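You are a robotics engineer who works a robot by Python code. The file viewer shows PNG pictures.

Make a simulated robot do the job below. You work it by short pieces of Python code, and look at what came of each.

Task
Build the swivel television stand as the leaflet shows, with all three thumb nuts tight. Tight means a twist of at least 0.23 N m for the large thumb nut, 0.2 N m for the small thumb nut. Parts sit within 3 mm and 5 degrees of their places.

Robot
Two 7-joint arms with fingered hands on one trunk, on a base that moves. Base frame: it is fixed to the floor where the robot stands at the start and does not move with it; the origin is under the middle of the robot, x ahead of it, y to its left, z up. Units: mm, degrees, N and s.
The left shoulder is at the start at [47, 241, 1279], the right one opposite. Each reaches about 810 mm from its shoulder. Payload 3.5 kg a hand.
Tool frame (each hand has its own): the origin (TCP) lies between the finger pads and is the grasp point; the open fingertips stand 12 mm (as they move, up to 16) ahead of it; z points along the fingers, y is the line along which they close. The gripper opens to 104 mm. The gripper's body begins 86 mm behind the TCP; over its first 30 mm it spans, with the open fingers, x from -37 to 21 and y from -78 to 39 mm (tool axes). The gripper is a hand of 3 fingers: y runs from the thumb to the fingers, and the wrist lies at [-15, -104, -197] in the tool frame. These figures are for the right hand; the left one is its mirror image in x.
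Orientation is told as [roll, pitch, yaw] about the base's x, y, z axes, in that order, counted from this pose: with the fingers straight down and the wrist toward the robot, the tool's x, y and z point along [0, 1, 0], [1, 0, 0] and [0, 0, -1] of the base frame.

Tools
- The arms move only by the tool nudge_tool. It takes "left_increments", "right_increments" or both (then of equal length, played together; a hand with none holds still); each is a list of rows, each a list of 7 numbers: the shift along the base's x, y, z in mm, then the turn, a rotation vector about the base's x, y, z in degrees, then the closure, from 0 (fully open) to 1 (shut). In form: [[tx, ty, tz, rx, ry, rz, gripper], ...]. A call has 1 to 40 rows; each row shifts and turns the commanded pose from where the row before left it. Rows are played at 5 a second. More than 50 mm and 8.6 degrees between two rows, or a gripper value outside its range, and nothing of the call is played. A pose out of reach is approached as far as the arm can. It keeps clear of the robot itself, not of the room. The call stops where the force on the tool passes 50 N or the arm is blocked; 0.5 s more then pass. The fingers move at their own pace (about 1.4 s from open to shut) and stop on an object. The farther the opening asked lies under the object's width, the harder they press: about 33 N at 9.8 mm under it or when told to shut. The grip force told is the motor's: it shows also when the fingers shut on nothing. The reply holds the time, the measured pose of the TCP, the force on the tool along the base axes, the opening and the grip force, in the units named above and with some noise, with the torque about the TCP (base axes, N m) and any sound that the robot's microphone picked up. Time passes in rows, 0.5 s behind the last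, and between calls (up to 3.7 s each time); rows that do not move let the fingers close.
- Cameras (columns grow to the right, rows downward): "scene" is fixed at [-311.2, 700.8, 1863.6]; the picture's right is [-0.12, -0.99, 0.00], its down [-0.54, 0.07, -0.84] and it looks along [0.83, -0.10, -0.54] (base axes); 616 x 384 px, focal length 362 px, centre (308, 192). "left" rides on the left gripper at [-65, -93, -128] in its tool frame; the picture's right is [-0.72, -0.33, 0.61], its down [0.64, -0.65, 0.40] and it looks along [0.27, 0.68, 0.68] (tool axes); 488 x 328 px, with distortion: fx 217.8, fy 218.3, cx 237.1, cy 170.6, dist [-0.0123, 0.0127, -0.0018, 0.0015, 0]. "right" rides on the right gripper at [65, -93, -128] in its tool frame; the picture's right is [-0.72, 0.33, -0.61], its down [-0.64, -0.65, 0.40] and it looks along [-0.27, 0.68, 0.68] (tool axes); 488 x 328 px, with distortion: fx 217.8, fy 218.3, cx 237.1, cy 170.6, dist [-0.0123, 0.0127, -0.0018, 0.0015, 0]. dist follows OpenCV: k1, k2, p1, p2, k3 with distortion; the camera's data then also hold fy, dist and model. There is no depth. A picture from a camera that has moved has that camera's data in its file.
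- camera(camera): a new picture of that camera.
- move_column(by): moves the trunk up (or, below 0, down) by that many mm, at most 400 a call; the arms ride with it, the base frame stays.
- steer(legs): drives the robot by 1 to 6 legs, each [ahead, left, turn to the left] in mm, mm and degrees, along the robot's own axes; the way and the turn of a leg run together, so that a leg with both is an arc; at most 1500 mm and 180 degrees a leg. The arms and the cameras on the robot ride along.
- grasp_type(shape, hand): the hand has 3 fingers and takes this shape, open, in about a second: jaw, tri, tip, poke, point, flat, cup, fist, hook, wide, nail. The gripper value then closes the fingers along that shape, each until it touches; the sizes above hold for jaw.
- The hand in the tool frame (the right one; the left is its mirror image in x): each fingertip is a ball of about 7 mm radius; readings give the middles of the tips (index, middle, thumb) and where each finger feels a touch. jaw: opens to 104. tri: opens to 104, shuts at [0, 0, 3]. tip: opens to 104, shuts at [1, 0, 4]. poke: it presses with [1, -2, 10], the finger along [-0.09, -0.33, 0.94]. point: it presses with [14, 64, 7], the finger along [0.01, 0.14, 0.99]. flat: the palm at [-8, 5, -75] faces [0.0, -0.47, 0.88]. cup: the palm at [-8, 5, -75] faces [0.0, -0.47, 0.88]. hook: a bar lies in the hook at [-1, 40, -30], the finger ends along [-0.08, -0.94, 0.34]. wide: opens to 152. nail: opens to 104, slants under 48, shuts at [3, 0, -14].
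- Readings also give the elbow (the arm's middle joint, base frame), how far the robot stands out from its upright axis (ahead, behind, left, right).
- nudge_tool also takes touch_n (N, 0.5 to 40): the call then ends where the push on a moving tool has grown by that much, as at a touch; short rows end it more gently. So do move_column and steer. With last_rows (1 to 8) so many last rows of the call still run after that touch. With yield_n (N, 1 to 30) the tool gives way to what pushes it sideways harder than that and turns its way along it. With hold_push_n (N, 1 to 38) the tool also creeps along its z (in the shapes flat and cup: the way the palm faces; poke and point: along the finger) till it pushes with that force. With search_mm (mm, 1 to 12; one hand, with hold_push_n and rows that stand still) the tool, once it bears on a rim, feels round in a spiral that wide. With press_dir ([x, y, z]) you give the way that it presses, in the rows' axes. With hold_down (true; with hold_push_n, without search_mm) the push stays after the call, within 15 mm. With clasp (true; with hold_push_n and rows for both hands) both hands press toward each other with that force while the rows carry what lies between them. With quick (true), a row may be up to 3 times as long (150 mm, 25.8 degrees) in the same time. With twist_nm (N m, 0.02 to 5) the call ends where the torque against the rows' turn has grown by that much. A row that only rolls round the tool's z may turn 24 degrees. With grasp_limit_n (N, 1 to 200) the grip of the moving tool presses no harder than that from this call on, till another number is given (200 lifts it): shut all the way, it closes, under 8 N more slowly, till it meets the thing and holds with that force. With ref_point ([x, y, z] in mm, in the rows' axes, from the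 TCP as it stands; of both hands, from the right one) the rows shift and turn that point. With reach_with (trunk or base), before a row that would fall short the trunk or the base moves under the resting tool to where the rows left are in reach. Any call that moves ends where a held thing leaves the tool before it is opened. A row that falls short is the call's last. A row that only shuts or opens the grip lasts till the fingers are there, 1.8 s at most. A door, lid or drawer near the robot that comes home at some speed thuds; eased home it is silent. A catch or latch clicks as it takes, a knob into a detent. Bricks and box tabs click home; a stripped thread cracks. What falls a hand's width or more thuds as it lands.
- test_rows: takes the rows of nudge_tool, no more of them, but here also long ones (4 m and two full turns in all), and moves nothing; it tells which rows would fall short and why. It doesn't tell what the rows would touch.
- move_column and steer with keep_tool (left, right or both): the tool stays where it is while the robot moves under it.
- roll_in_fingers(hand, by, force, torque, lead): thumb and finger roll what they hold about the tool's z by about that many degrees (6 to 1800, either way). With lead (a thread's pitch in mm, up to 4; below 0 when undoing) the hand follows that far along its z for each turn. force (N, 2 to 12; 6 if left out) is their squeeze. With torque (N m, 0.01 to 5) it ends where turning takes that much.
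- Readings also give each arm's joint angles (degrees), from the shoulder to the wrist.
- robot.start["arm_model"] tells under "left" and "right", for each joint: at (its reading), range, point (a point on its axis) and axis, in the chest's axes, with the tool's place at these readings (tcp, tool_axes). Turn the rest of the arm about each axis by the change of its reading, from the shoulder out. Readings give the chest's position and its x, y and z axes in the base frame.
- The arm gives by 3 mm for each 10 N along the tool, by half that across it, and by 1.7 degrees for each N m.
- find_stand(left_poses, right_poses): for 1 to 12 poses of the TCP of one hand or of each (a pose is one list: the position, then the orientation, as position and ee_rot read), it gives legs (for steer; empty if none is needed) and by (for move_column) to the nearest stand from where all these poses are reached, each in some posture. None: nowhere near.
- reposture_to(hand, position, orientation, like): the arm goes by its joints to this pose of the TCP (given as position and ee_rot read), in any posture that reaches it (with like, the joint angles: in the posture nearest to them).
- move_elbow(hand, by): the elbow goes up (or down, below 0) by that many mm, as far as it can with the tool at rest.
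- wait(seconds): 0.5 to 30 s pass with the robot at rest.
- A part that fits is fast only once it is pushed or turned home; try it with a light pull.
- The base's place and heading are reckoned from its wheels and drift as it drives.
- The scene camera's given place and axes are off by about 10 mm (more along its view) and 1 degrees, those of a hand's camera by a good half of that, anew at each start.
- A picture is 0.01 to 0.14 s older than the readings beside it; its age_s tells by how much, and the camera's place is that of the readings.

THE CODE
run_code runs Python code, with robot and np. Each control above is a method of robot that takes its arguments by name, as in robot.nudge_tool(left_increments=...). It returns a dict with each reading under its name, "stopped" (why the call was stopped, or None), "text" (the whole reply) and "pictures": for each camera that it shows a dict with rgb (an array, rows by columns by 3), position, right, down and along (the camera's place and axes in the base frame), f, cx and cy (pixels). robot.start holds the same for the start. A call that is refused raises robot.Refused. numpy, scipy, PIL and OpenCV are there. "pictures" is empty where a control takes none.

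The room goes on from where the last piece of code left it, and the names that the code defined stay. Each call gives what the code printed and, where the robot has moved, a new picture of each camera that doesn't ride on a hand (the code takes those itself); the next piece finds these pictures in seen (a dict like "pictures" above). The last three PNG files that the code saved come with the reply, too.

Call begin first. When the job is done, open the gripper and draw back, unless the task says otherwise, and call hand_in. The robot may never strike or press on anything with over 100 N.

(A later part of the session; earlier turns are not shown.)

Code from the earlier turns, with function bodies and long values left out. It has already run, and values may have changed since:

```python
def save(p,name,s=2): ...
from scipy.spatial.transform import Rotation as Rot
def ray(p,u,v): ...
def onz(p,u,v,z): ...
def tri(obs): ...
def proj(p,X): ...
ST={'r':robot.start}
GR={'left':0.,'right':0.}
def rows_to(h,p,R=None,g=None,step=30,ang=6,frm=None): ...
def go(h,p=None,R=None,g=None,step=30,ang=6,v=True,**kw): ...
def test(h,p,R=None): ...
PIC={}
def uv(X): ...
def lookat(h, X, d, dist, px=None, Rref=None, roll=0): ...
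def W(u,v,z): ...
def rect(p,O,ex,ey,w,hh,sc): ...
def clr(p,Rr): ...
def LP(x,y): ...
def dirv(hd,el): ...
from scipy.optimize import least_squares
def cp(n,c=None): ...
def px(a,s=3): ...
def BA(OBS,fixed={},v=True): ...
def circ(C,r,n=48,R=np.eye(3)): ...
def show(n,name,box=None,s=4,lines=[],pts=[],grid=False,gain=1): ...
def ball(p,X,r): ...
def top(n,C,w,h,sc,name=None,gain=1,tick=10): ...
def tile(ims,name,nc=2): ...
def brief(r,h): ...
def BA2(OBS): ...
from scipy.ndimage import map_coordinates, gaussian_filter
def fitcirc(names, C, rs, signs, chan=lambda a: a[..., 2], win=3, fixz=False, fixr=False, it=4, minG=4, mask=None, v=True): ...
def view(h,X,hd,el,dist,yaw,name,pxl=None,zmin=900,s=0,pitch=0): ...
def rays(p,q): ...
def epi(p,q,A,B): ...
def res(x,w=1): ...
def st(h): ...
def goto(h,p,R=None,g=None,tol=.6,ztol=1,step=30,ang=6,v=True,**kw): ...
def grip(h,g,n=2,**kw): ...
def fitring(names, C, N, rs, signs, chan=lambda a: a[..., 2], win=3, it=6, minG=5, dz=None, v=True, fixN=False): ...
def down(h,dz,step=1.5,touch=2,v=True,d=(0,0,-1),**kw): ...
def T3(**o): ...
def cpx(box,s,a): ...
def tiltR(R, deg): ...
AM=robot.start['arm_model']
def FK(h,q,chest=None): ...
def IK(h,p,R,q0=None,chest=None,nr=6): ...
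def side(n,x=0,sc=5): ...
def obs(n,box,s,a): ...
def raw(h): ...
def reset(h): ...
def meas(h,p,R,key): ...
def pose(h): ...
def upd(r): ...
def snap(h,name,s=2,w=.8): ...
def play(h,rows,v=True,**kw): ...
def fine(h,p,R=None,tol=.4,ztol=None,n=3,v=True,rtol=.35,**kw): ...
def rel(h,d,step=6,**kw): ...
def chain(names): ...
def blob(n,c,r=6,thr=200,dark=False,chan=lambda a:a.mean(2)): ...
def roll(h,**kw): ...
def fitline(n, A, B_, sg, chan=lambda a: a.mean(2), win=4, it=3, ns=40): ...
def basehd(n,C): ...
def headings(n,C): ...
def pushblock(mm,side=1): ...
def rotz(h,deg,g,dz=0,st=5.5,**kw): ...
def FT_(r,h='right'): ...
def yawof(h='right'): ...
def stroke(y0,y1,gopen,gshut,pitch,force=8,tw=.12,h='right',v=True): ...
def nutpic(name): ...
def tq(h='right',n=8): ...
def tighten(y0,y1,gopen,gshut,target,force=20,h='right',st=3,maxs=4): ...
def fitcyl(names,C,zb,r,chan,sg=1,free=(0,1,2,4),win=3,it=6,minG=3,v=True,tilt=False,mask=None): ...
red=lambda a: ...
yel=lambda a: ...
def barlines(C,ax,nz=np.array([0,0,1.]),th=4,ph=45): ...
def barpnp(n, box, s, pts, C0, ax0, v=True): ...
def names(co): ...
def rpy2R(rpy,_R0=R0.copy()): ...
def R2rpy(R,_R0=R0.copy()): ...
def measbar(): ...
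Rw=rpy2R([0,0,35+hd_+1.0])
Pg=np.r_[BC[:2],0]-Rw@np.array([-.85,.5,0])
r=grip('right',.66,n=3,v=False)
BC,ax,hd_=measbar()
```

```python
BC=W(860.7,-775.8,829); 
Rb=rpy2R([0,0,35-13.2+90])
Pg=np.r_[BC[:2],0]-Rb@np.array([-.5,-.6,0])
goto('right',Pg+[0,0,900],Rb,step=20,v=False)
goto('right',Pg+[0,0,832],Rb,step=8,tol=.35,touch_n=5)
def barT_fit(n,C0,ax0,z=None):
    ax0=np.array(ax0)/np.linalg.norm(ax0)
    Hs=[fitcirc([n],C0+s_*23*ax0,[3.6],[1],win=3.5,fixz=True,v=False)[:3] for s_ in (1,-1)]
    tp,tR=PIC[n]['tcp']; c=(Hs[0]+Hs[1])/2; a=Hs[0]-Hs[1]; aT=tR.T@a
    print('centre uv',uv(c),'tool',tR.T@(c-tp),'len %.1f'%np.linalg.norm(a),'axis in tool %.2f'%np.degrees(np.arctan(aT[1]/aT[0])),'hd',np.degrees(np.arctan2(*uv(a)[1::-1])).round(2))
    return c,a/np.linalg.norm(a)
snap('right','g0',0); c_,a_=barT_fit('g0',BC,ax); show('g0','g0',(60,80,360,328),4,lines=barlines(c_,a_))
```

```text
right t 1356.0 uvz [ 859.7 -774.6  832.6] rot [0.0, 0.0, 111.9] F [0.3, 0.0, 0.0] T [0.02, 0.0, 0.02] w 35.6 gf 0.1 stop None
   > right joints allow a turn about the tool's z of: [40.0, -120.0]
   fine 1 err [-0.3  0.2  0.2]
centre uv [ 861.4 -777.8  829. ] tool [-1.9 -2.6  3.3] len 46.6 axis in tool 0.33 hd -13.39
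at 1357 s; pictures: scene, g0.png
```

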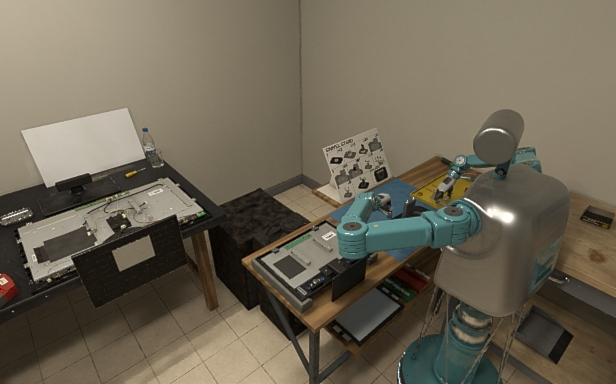

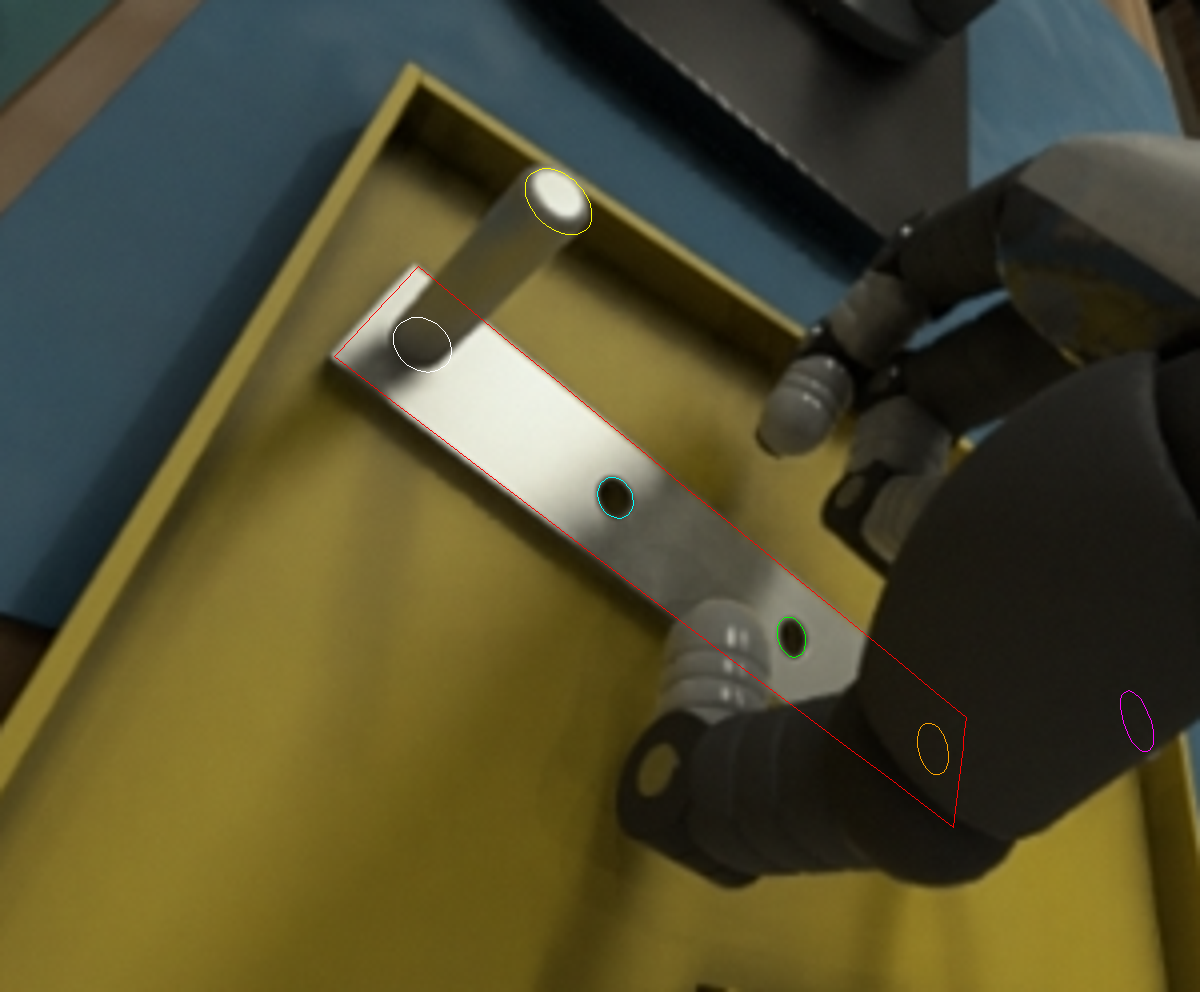

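```python
rel('right',Rb@np.array([-.9,-2.2,0]),v=False)
r=down('right',10,2,2.5,v=False)
r=play('right',[[0,0,0,0,0,0,.66]]*9,hold_push_n=3)
r=play('right',[[0,0,0,0,0,0,1]]*7,hold_push_n=3,grasp_limit_n=18); print(r['right_fingertips'])
snap('right','g1',0); c_,a_=barT_fit('g1',c_,a_)
pg1,Rg1=pose('right'); barT=Rg1.T@(c_-pg1); axT=Rg1.T@a_
r=rel('right',[0,0,8],step=2.5)
T_,F_=tq('right',4); print(T_,F_)
snap('right','g2',0); p,R=pose('right'); show('g2','g2',(60,80,360,328),4,lines=barlines(p+R@barT,R@axT))
```

```text
right t 1361.0 uvz [ 861.1 -777.1  817.8] rot [0.0, -0.1, 112.1] F [-0.1, 0.1, 3.8] T [0.05, 0.07, 0.03] w 35.5 gf 0.0 stop None
   > left_mean force: [-0.04, -0.01, 0.1]
   > right_mean force: [-0.29, 0.08, 1.75]
   > right_touch: [[5.0, 21.2, -6.9], -, -]
   > right joints allow a turn about the tool's z of: [40.0, -120.0]
right t 1363.7 uvz [ 859.9 -777.2  819.2] rot [-0.1, 0.0, 112.0] F [1.4, -0.1, 3.4] T [-0.05, 0.01, -0.02] w 18.4 gf 16.4 stop None
   > left_mean force: [-0.04, -0.12, -0.1]
   > right_mean force: [0.64, 0.19, 3.32]
   > right_touch: [[0.2, 11.0, -8.0], -, [-0.1, -13.2, -8.8]]
   > right joints allow a turn about the tool's z of: [40.0, -120.0]
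[[2.2, 15.7, -13.4], [-9.5, -2.1, -56.6], [3.3, -18.6, -14.9]]
centre uv [ 860.6 -777.9  829. ] tool [ -0.1  -0.5 -10. ] len 46.6 axis in tool 0.27 hd -13.29
right t 1365.8 uvz [ 860.5 -777.   826.5] rot [0.0, 0.0, 112.1] F [-0.4, 0.3, -1.1] T [-0.02, 0.0, -0.02] w 17.9 gf 18.3 stop None
   > right_touch: [[-0.9, 10.9, -7.8], -, [-0.7, -12.4, -7.8]]
   > right joints allow a turn about the tool's z of: [40.0, -120.0]
[ 0. -0.  0.] [ 0.1 -0.  -1.4]
at 1369 s; pictures: scene, g2.png
```

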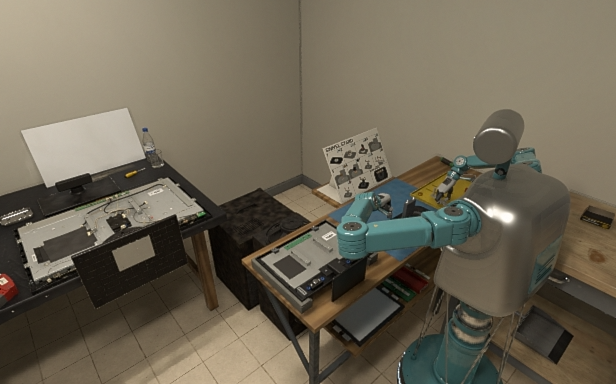

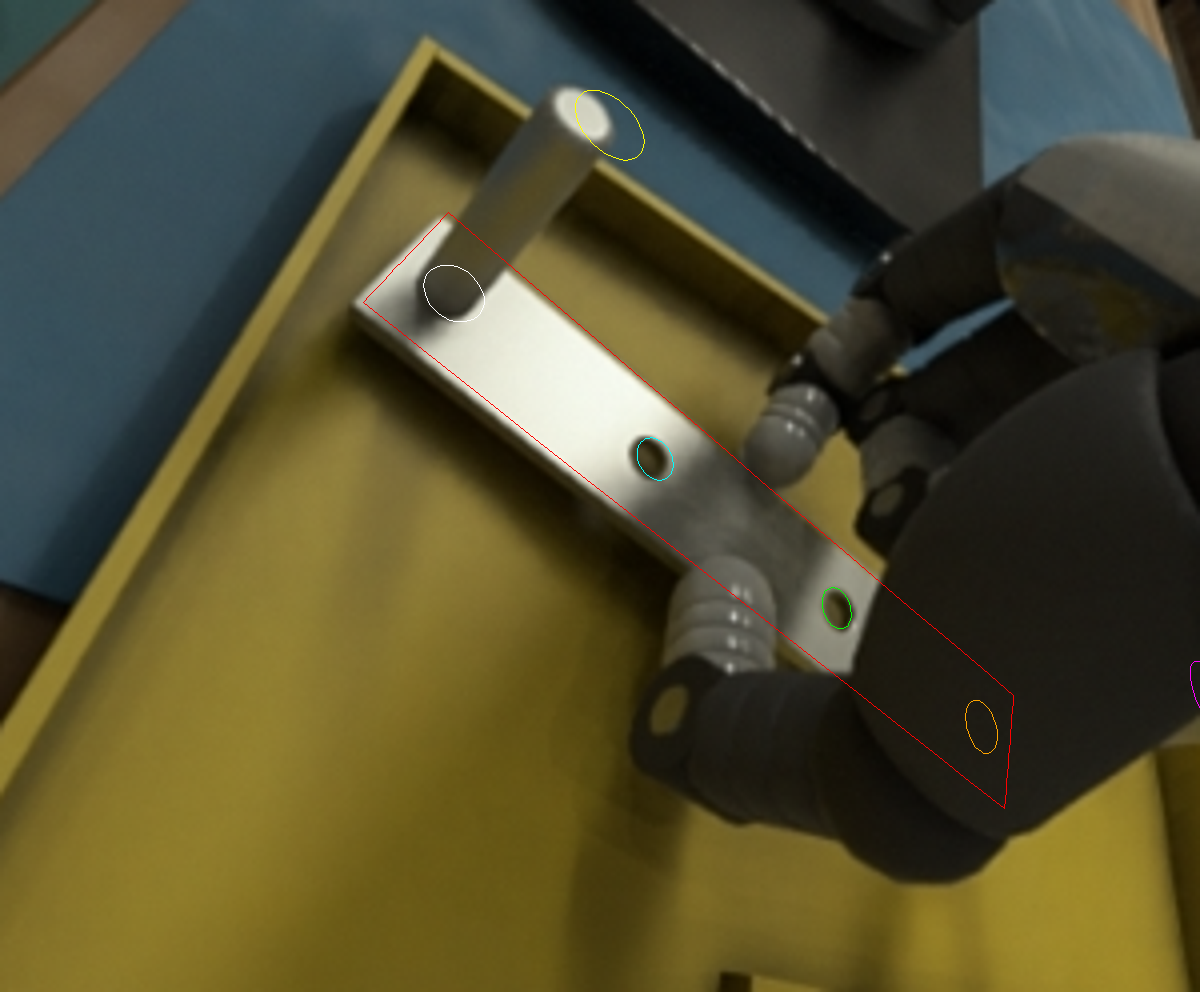

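```python
def barfit(n,C0,Rm0,win=3,it=6,v=True,xr=(8,73),post=True,h2=True):
    cam=cp(n); im=gaussian_filter(PIC[n]['rgb'].astype(float)[...,2],.5)
    a=np.linspace(0,2*np.pi,36,endpoint=False); e=np.stack([np.cos(a),np.sin(a),0*a],1); tg=np.stack([-np.sin(a),np.cos(a),0*a],1)
    X=[];Nn=[];Tg=[];S=[]
    def add(x,nrm,t,s):
        x=np.atleast_2d(x); X.append(x);Nn.append(np.broadcast_to(nrm,x.shape));Tg.append(np.broadcast_to(t,x.shape));S.append(np.full(len(x),s))
    add(e*3.55+[23,0,0],e,tg,1)
    if h2: add(e*3.55+[-23,0,0],e,tg,1)
    xs=np.linspace(*xr,30)
    add(np.c_[xs,0*xs+12,0*xs],np.array([0,1.,0]),np.array([1.,0,0]),-1)
    xs=np.linspace(xr[0],55,24)
    add(np.c_[xs,0*xs-12,0*xs],np.array([0,-1.,0]),np.array([1.,0,0]),-1)
    ys=np.linspace(-10,10,14); add(np.c_[0*ys+75,ys,0*ys],np.array([1.,0,0]),np.array([0,1.,0]),-1)
    if post: add(e*3.7+[66,0,45],e,tg,-1)
    X,Nn,Tg,S=map(np.concatenate,(X,Nn,Tg,S)); x=np.r_[C0,0,0,0]; t=np.arange(-win,win+.01,.1)
    Wd=lambda x,Y:x[:3]+Y@(Rot.from_rotvec(x[3:]).as_matrix()@Rm0).T
    for _ in range(it):
        q=proj(cam,Wd(x,X)); tt=proj(cam,Wd(x,X+Tg*.1))-q; nn=np.stack([tt[:,1],-tt[:,0]],1); nn/=np.linalg.norm(nn,axis=1)[:,None]
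        nn*=np.sign(np.sum(nn*(proj(cam,Wd(x,X+Nn*.1))-q),1))[:,None]
        S_=q[:,None]+t[None,:,None]*nn[:,None]; f=lambda Z:map_coordinates(im,[Z[...,1],Z[...,0]],order=3,mode='nearest')
        g=S[:,None]*(f(S_+.5*nn[:,None])-f(S_-.5*nn[:,None])); k=g.argmax(1); ok=(g.max(1)>5)&(k>0)&(k<len(t)-1); Q=S_[np.arange(len(k)),k]
        s=least_squares(lambda x:np.sum((proj(cam,Wd(x,X[ok]))-Q[ok])*nn[ok],1),x,loss='cauchy',f_scale=.5,x_scale=[1,1,1,.02,.02,.02]); x=s.x
    Rm=Rot.from_rotvec(x[3:]).as_matrix()@Rm0; tp,tR=PIC[n]['tcp']; M=tR.T@Rm
    if v: print(n,'C',uv(x[:3]),'tool',tR.T@(x[:3]-tp),'pitch %.2f yaw %.2f roll %.2f'%(np.degrees(M[2,0]),np.degrees(M[1,0]),np.degrees(M[2,1])),'n',ok.sum(),'med %.2f'%np.median(abs(s.fun)))
    return x[:3],Rm
p,R=pose('right'); Cb,Rmb=barfit('g1',c_,Rg1@np.diag([1,-1,-1.]))
Cb,Rmb=barpnp('g2',(60,80),4,dict(h1=(650,457),h2=(838,609),post=(581,114),cL=(440,213),cR=(353,302)),p+R@barT,R[:,0])
Cb,Rmb=barfit('g2',Cb,Rmb)
for i in range(3):
    upd(robot.wait(seconds=2)); snap('right','g3',0); Cb,Rmb=barfit('g3',Cb,Rmb)
show('g3','g2',(60,80,360,328),4,lines=barlines(Cb,Rmb[:,0],Rmb[:,2]))
```

```text
g1 C [ 859.2 -779.1  830.9] tool [  1.   -2.  -11.9] pitch -0.29 yaw -0.06 roll -0.73 n 176 med 0.19
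C [ 859.2 -778.5  837.9] axis [-96.6  25.3  -4.9] up [-4.9  0.4 99.9] res [-0.2 -0.1  0.3 -0.1  0.1  0.2  0.1  0.3 -0.3 -0.3]
g2 C [ 858.9 -779.1  838.2] tool [  1.3  -2.2 -11.5] pitch 2.49 yaw 1.54 roll 0.21 n 176 med 0.19
g3 C [ 858.9 -779.1  838.2] tool [  1.3  -2.2 -11.5] pitch 2.50 yaw 1.54 roll 0.23 n 176 med 0.20
g3 C [ 859.7 -779.   837.9] tool [  0.5  -1.9 -11.2] pitch 4.26 yaw -1.55 roll -0.31 n 176 med 0.20
g3 C [ 858.9 -778.9  838.1] tool [  1.3  -2.  -11.4] pitch 3.68 yaw 1.34 roll -0.15 n 176 med 0.20
at 1377 s; pictures: scene, g2.png
```

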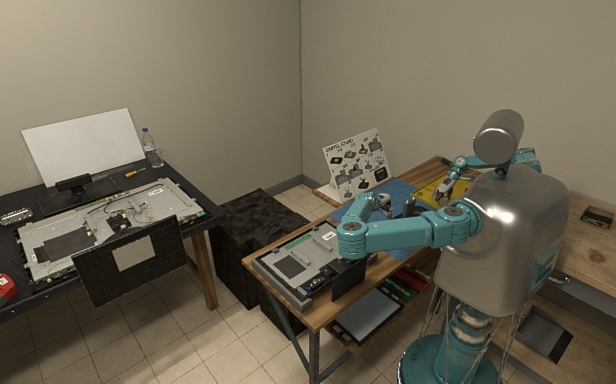

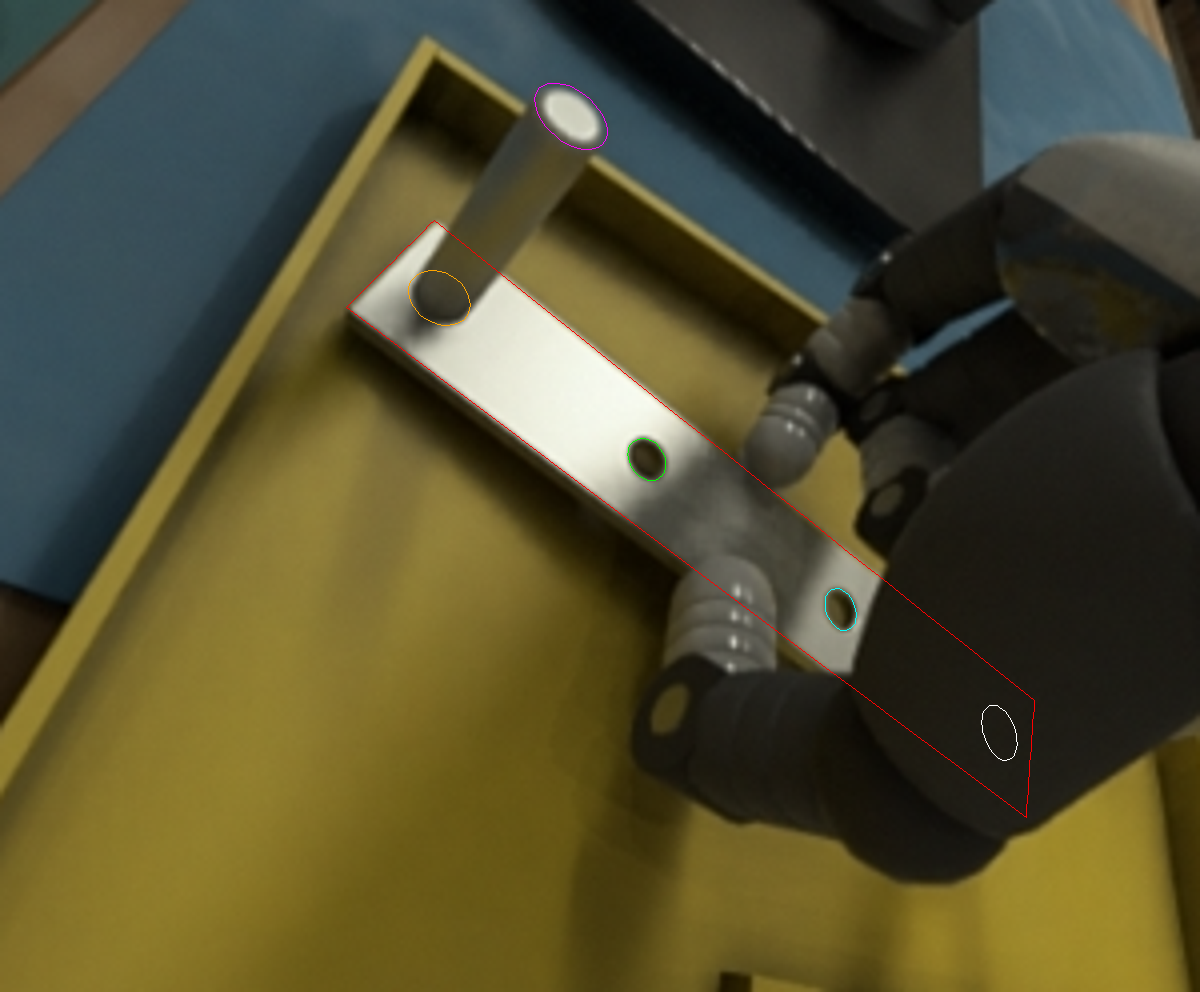

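```python
p,R=pose('right'); rvt=R[:,1]*3.5
rows=[[0,0,6.5,*map(float,rvt/2),1]]*2
d=W(925,-871.5,0)-np.r_[p[:2],0]
w=np.array([.5,.9,1,1,1,1,1,1,1,1,.9,.5]); w/=w.sum()
rows+=[[float(d[0]*a),float(d[1]*a),0,0,0,float(-74*a),1] for a in w]
rows+=[[0,0,-3.3,0,0,0,1]]*3
r=play('right',rows)
r=down('right',6,1.2,1.8)
snap('right','g3',0,w=0); p,R=pose('right')
Cb,Rmb=barfit('g3',p+R@np.array([1.3,-2,-11.4]),R@Rot.from_rotvec([0,-3.5,0],degrees=True).as_matrix()@np.diag([1,-1,-1.]),win=4)
show('g3','g2',(60,80,360,328),4,lines=barlines(Cb,Rmb[:,0],Rmb[:,2]))
```

```text
right t 1380.7 uvz [ 923.7 -869.7  828.1] rot [3.5, 0.0, 38.1] F [-0.7, 0.6, -1.0] T [-0.02, 0.01, 0.02] w 17.6 gf 17.9 stop None
   > right_touch: [[-0.5, 10.6, -8.8], -, [-1.9, -13.2, -6.9]]
   > right joints allow a turn about the tool's z of: [0.0, 0.0]
right t 1382.0 uvz [ 925.4 -869.3  827.3] rot [3.5, 0.0, 38.1] F [0.0, 1.0, -0.6] T [-0.01, 0.01, -0.04] w 17.6 gf 18.2 stop stopped in row 4 (right hand): the force on the tool changed by as much as was asked; the commanded pose now lies on the row's line, as far along as the tool got
   > right_touch: [[-0.9, 10.3, -7.9], -, [0.5, -12.8, -7.0]]
   > right joints allow a turn about the tool's z of: [0.0, 0.0]
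   > stopped in row 4 (right hand): the force on the tool changed by as much as was asked; the commanded pose now lies on the row's line, as far along as the tool got
g3 C [ 923.6 -869.7  838.7] tool [  1.4  -2.1 -11.5] pitch 2.76 yaw 1.66 roll 0.31 n 176 med 0.19
at 1382 s; pictures: scene, g2.png
```

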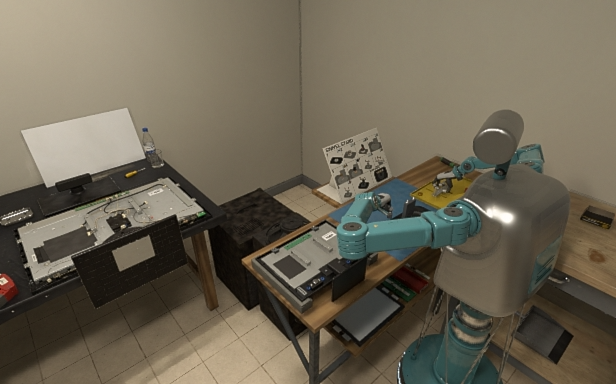

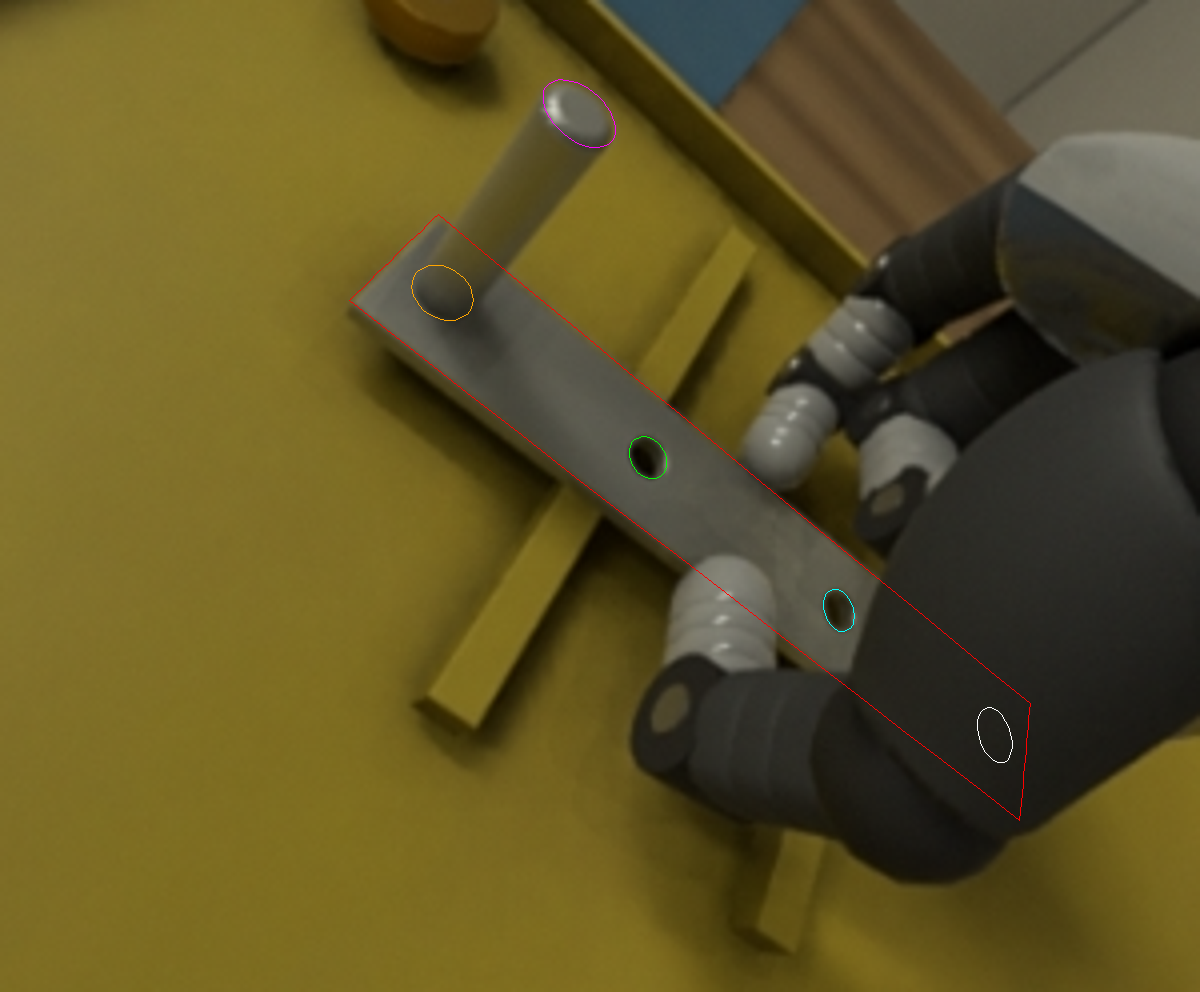

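```python
print(ST['r']['right_joint angles'],ST['r']['right_elbow'])
r=play('right',[[0,0,-.8,0,0,0,1],[0,0,-.7,0,0,0,1]]+[[0,0,0,0,0,0,1]]*3)
r=play('right',[[0,0,0,0,0,0,.9],[0,0,0,0,0,0,.8],[0,0,0,0,0,0,.72],[0,0,0,0,0,0,.64],[0,0,0,0,0,0,.64],[0,0,0,0,0,0,.64]])
rel('right',[0,0,10],step=3,touch_n=4,v=False)
rel('right',[0,0,80],step=15)
print(ST['r']['right_joint angles'],ST['r']['right_elbow'],[j['range'] for j in AM['right']['joints']] if 'joints' in AM['right'] else AM['right'])
snap('right','g3',0); show('g3','g3',None,2,lines=barlines(Cb,Rmb[:,0]))
```

```text
[77.9, 74.0, -99.9, 83.6, 87.8, -23.7, 5.3] [994.6, -407.7, 1160.6]
right t 1383.1 uvz [ 925.1 -869.7  827.1] rot [3.4, -0.1, 38.0] F [-0.6, 1.3, 2.4] T [0.0, 0.02, 0.0] w 17.8 gf 17.4 stop None
   > left_mean force: [-0.04, 0.14, 0.01]
   > right_mean force: [0.29, 1.1, 1.89]
   > right_touch: [[-0.9, 11.1, -8.4], -, [-0.7, -12.9, -7.1]]
   > right joints allow a turn about the tool's z of: [0.0, 0.0]
right t 1386.2 uvz [ 925.1 -869.7  827.1] rot [3.5, 0.0, 38.1] F [-0.5, -0.4, 0.1] T [0.02, -0.02, 0.0] w 36.6 gf 0.0 stop None
   > left_mean force: [0.05, 0.16, 0.16]
   > right_mean force: [-0.07, 0.07, 0.2]
   > right joints allow a turn about the tool's z of: [0.0, 0.0]
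right t 1388.9 uvz [ 923.6 -870.9  914.7] rot [3.4, 0.0, 38.0] F [0.1, 0.4, -0.5] T [0.01, 0.0, 0.02] w 36.6 gf 0.1 stop None
   > right joints allow a turn about the tool's z of: [170.0, -80.0]
[85.6, 80.6, -93.2, 92.2, 86.3, -38.1, 7.5] [975.6, -432.0, 1184.2] {'at': [40.02, 29.43, -33.1, 135.89, 26.19, -115.17, 49.04], 'range': [[-66.0, 170.0], [-23.0, 147.0], [-147.0, 147.0], [2.0, 144.0], [-164.0, 164.0], [-115.0, 115.0], [-172.0, 172.0]], 'point': [[20.0, -173.5, 0.0], [20.0, -240.5, 0.0], [70.7, -285.0, -60.3], [212.3, -375.1, -191.6], [255.0, -314.1, -134.7], [286.1, -184.7, -0.2], [322.4, -184.7, -41.5]], 'axis': [[0.0, -1.0, 0.0], [-0.7658, 0.0, -0.643], [0.5601, -0.4914, -0.667], [0.1535, -0.7296, 0.6664], [0.1645, 0.6839, 0.7108], [0.5678, -0.6549, 0.4987], [0.66, 0.0002, -0.7512]], 'slides': [False, False, False, False, False, False, False], 'tcp': [405.0, -169.6, -189.0], 'tool_axes': [[-0.0008, 1.0, -0.0004], [0.9972, 0.0009, 0.075], [0.075, -0.0004, -0.9972]]}
at 1390 s; pictures: scene, g3.png
```

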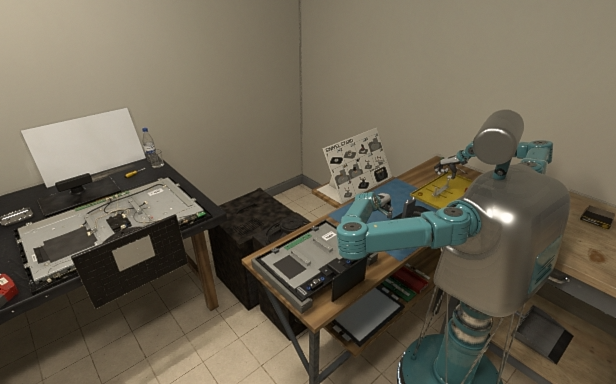

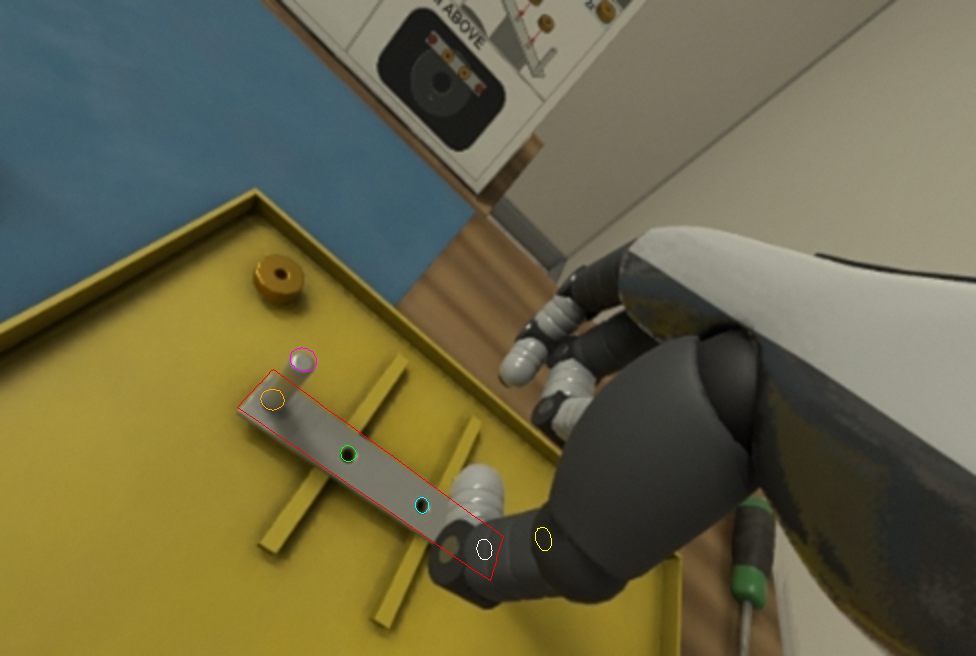

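```python
C0=W(924.3,-869.5,837)
view('right',C0,40,70,190,50,'b0',zmin=920,s=0)
view('right',C0,80,60,180,90,'b1',zmin=920,s=0)
view('right',C0,10,70,180,45,'b2',zmin=920,s=0)
a0=Rmb[:,0].copy(); a0[2]=0; a0/=np.linalg.norm(a0)
H1=fitcirc(['b0','b1','b2'],C0+23*a0,[3.6],[1],win=3.5); H2=fitcirc(['b0','b1','b2'],C0-23*a0,[3.6],[1],win=3.5)
BC=(H1[:3]+H2[:3])/2; ax=H1[:3]-H2[:3]; print(np.linalg.norm(ax)); ax[2]=0; ax/=np.linalg.norm(ax); hdb=np.degrees(np.arctan2(ax[1],ax[0])); print(uv(BC),hdb)
Rb=rpy2R([0,0,hdb-90])
goto('right',BC+[0,0,85],Rb)
upd(robot.grasp_type(shape='jaw',hand='right')); GR['right']=0
r=grip('right',.62,n=3); print(r['right_joint angles'],r['right_elbow'])
r=grip('right',.77,n=3); r=grip('right',.62,n=3,v=False)
```

```text
circle [ 923.7 -846.8  838.5] r [3.5] n 216 med 0.21
circle [ 925.6 -892.7  836.9] r [3.4] n 216 med 0.21
45.95880522829341
[ 924.6 -869.8  837.7] 127.44800187002429
right t 1398.4 uvz [ 924.5 -869.4  922. ] rot [-0.1, 0.0, 37.3] F [-0.7, 0.6, -0.2] T [0.0, 0.01, 0.01] w 36.6 gf 0.2 stop None
   > right joints allow a turn about the tool's z of: [170.0, -90.0]
   fine 0 err [-0.1  0.2 -0.5]
right t 1401.1 uvz [ 924.5 -870.   921.8] rot [-0.1, -0.1, 37.4] F [-0.6, 0.1, 0.1] T [0.0, -0.01, -0.01] w 39.6 gf 0.0 stop None
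   > left_mean force: [0.03, 0.03, 0.17]
   > right_mean force: [0.0, -0.03, 0.07]
   > right joints allow a turn about the tool's z of: [170.0, -90.0]
   tips [[6.0, 25.9, 4.1], [-11.4, 25.8, 3.4], [-0.3, -27.3, 2.1]]
[88.1, 81.0, -94.3, 95.6, 78.4, -40.2, 14.1] [976.0, -436.7, 1185.0]
right t 1402.5 uvz [ 924.5 -870.   921.8] rot [-0.1, -0.1, 37.4] F [-0.6, 0.1, 0.2] T [-0.04, 0.02, 0.0] w 23.1 gf 0.1 stop None
   > left_mean force: [0.06, -0.05, -0.03]
   > right_mean force: [0.19, 0.09, -0.07]
   > right joints allow a turn about the tool's z of: [170.0, -90.0]
   tips [[5.2, 18.3, 4.5], [-10.4, 19.2, 3.4], [-0.3, -20.3, 2.2]]
   tips [[6.4, 26.5, 4.3], [-11.2, 26.8, 2.6], [-1.1, -26.9, 2.6]]
at 1404 s; pictures: scene
```

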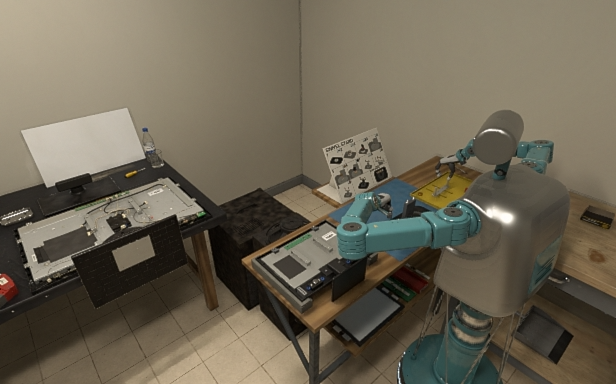

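```python
Pg=np.r_[BC[:2],0]-Rb@np.array([-1,-.6,0])
goto('right',Pg+[0,0,848],Rb,step=12,tol=.5,touch_n=5)
r=down('right',13,1.3,2)
zf=pose('right')[0][2]; print('floor contact z',zf)
rel('right',[0,0,1.6],v=False)
snap('right','g0',0); p,R=pose('right'); Cb,Rmb=barfit('g0',BC,R@np.diag([1,-1,-1.]),post=False)
show('g0','g2',(60,80,360,328),4,lines=barlines(Cb,Rmb[:,0],Rmb[:,2])); print(uv(p))
```

```text
right t 1407.2 uvz [ 925.1 -869.3  847.2] rot [-0.1, -0.1, 37.4] F [0.5, -0.7, -0.3] T [0.0, 0.01, 0.0] w 37.9 gf 0.2 stop None
   > right joints allow a turn about the tool's z of: [0.0, 0.0]
   fine 0 err [-0.1 -0.4 -0.5]
right t 1409.9 uvz [ 924.7 -869.4  836.5] rot [-0.1, 0.0, 37.4] F [-0.7, -0.4, 0.1] T [-0.03, 0.02, 0.0] w 38.6 gf 0.0 stop stopped in row 10 (right hand): the force on the tool changed by as much as was asked; the commanded pose now lies on the row's line, as far along as the tool got
   > right joints allow a turn about the tool's z of: [0.0, 0.0]
   > stopped in row 10 (right hand): the force on the tool changed by as much as was asked; the commanded pose now lies on the row's line, as far along as the tool got
floor contact z 836.4983577907292
g0 C [ 923.5 -870.3  838.3] tool [-1.1 -2.2 -0. ] pitch -0.40 yaw 0.47 roll 0.69 n 119 med 0.10
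[ 925.7 -869.1  838.3]
at 1411 s; pictures: scene, g2.png
```

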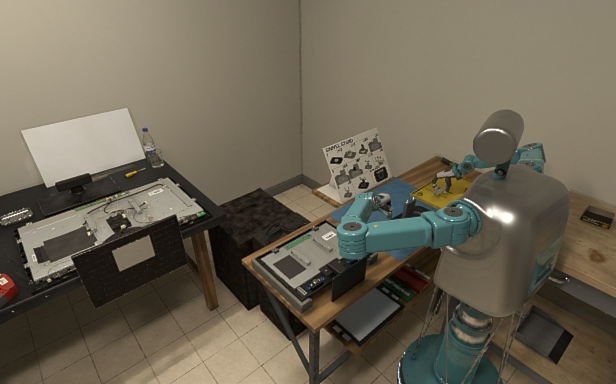

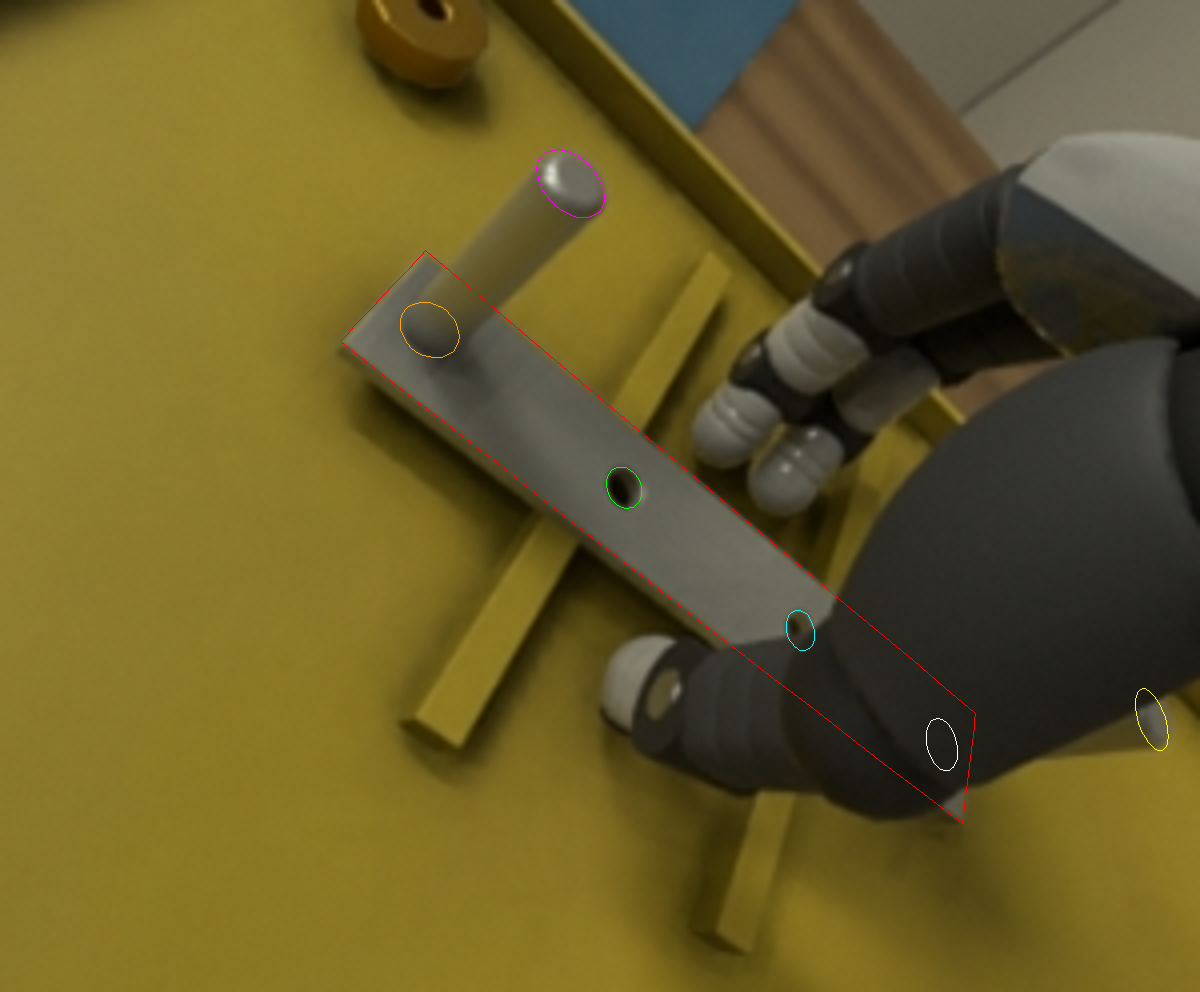

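```python
r=play('right',[[0,0,0,0,0,0,g] for g in (.66,.7,.74,.78,.82,.9,1,1,1)],grasp_limit_n=14); print(r['right_fingertips'])
snap('right','g1',0); p,R=pose('right'); Cb,Rmb=barfit('g1',Cb,Rmb,h2=False)
barT=R.T@(Cb-p); RmT=R.T@Rmb
r=rel('right',[0,0,10],step=2.5)
for i in range(3):
    upd(robot.wait(seconds=1.5)); snap('right','g2',0); p,R=pose('right'); Cb,Rmb=barfit('g2',p+R@barT,R@RmT,h2=False)
show('g2','g2',(60,80,360,328),4,lines=barlines(Cb,Rmb[:,0],Rmb[:,2])); print(FT_(ST['r']))
```

```text
right t 1414.1 uvz [ 925.9 -868.9  838.3] rot [0.0, -0.1, 37.4] F [-0.5, 0.2, -0.1] T [0.03, 0.0, 0.0] w 24.5 gf 13.7 stop None
   > left_mean force: [0.02, -0.12, -0.07]
   > right_mean force: [-0.04, 0.07, -0.1]
   > right_touch: [[4.8, 13.8, 4.3], [-11.3, 14.4, 3.2], [1.0, -9.8, 2.0]]
   > right joints allow a turn about the tool's z of: [0.0, 0.0]
[[6.3, 18.3, 4.0], [-10.9, 19.9, 3.3], [0.3, -15.1, 2.2]]
g1 C [ 926.2 -870.3  838.6] tool [-1.2  0.4 -0.4] pitch -0.76 yaw -2.40 roll -0.15 n 129 med 0.20
right t 1416.0 uvz [ 925.4 -869.2  849. ] rot [0.0, -0.1, 37.4] F [1.0, -1.0, -2.0] T [-0.01, -0.02, -0.03] w 24.4 gf 13.9 stop None
   > right_touch: [[4.5, 13.2, 3.7], [-10.7, 13.6, 3.3], [-0.1, -9.8, 2.4]]
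   > right joints allow a turn about the tool's z of: [0.0, 0.0]
g2 C [ 926.1 -870.2  848.6] tool [-1.2  0.3 -0. ] pitch -0.72 yaw -1.53 roll -1.03 n 122 med 0.23
g2 C [ 926.2 -870.2  848.6] tool [-1.2  0.4  0. ] pitch -0.69 yaw -1.54 roll -1.02 n 121 med 0.25
g2 C [ 925.8 -869.6  848.6] tool [-0.6  0.  -0. ] pitch -0.94 yaw -0.68 roll 0.02 n 123 med 0.22
F [-0.24, -0.2, -1.59] T [-0.02, -0.04, 0.0] w 24.5 gf 13.5
at 1423 s; pictures: scene, g2.png
```

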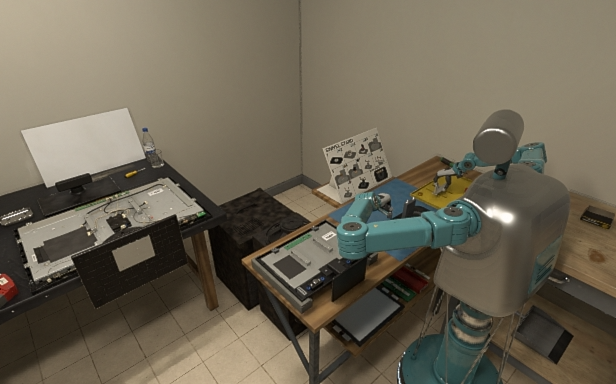

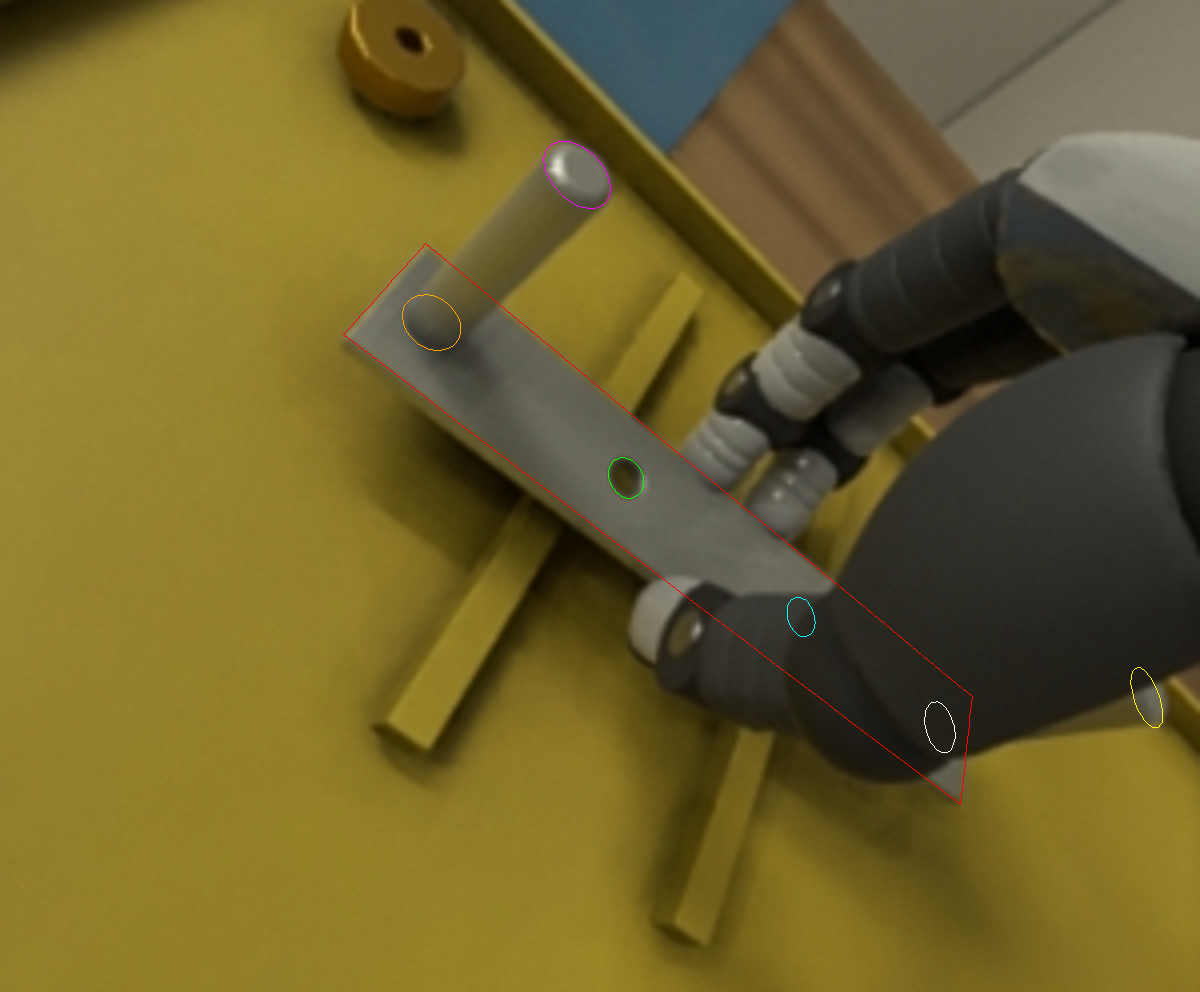

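```python
SA=W(903.6,-513.9,938.4); SB=W(900.9,-560.3,938.4); SC=(SA+SB)/2
barTt=np.array([-2.0,1.6,1.4])
rel('right',[0,0,130],step=14,v=False)
Rp=rpy2R([0,0,30.2])
Pp=np.r_[SC[:2],0]-Rp@np.r_[barTt[:2],0]
goto('right',Pp+[0,0,980],Rp,step=20,ang=3)
goto('right',Pp+[0,0,954],Rp,step=8,tol=.35,touch_n=4)
print(ST['r']['right_joint angles'])
snap('right','g2',0); p,R=pose('right'); Cb,Rmb=barfit('g2',p+R@barT,R@RmT,h2=False)
show('g2','g2',(130,130,290,270),7,lines=barlines(Cb,Rmb[:,0],Rmb[:,2])[:3]+[circ(SA,3),circ(SB,3),circ(SA-[0,0,14],3)],gain=1.5)
snap('left','l0',0); show('l0','l0',(215,80,335,190),8,lines=[circ(SA,3),circ(SB,3)],gain=1.3)
```

```text
right t 1430.3 uvz [ 899.7 -534.2  979.9] rot [0.2, -0.1, 30.2] F [0.2, 0.2, -2.6] T [-0.04, 0.0, 0.0] w 21.5 gf 13.8 stop None
   > right_touch: [[6.3, 13.7, 3.9], [-10.7, 12.4, 3.0], [0.6, -11.5, 3.5]]
   > right joints allow a turn about the tool's z of: [120.0, -230.0]
   fine 2 err [0. 0. 0.]
right t 1433.2 uvz [ 901.  -532.9  954.4] rot [0.2, -0.1, 30.2] F [0.4, 0.4, -0.8] T [-0.01, -0.02, -0.01] w 21.5 gf 14.0 stop None
   > right_touch: [[6.2, 13.0, 4.6], [-10.9, 12.4, 2.9], [-0.9, -11.1, 2.8]]
   > right joints allow a turn about the tool's z of: [120.0, -230.0]
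   fine 3 err [0. 0. 0.]
[91.1, 41.4, -93.9, 125.5, 44.2, -84.5, 89.2]
g2 C [ 900.3 -535.7  952.7] tool [-1.2 -0.4  1.1] pitch -0.22 yaw -0.53 roll -0.36 n 110 med 0.20
at 1435 s; pictures: scene, g2.png, l0.png
```

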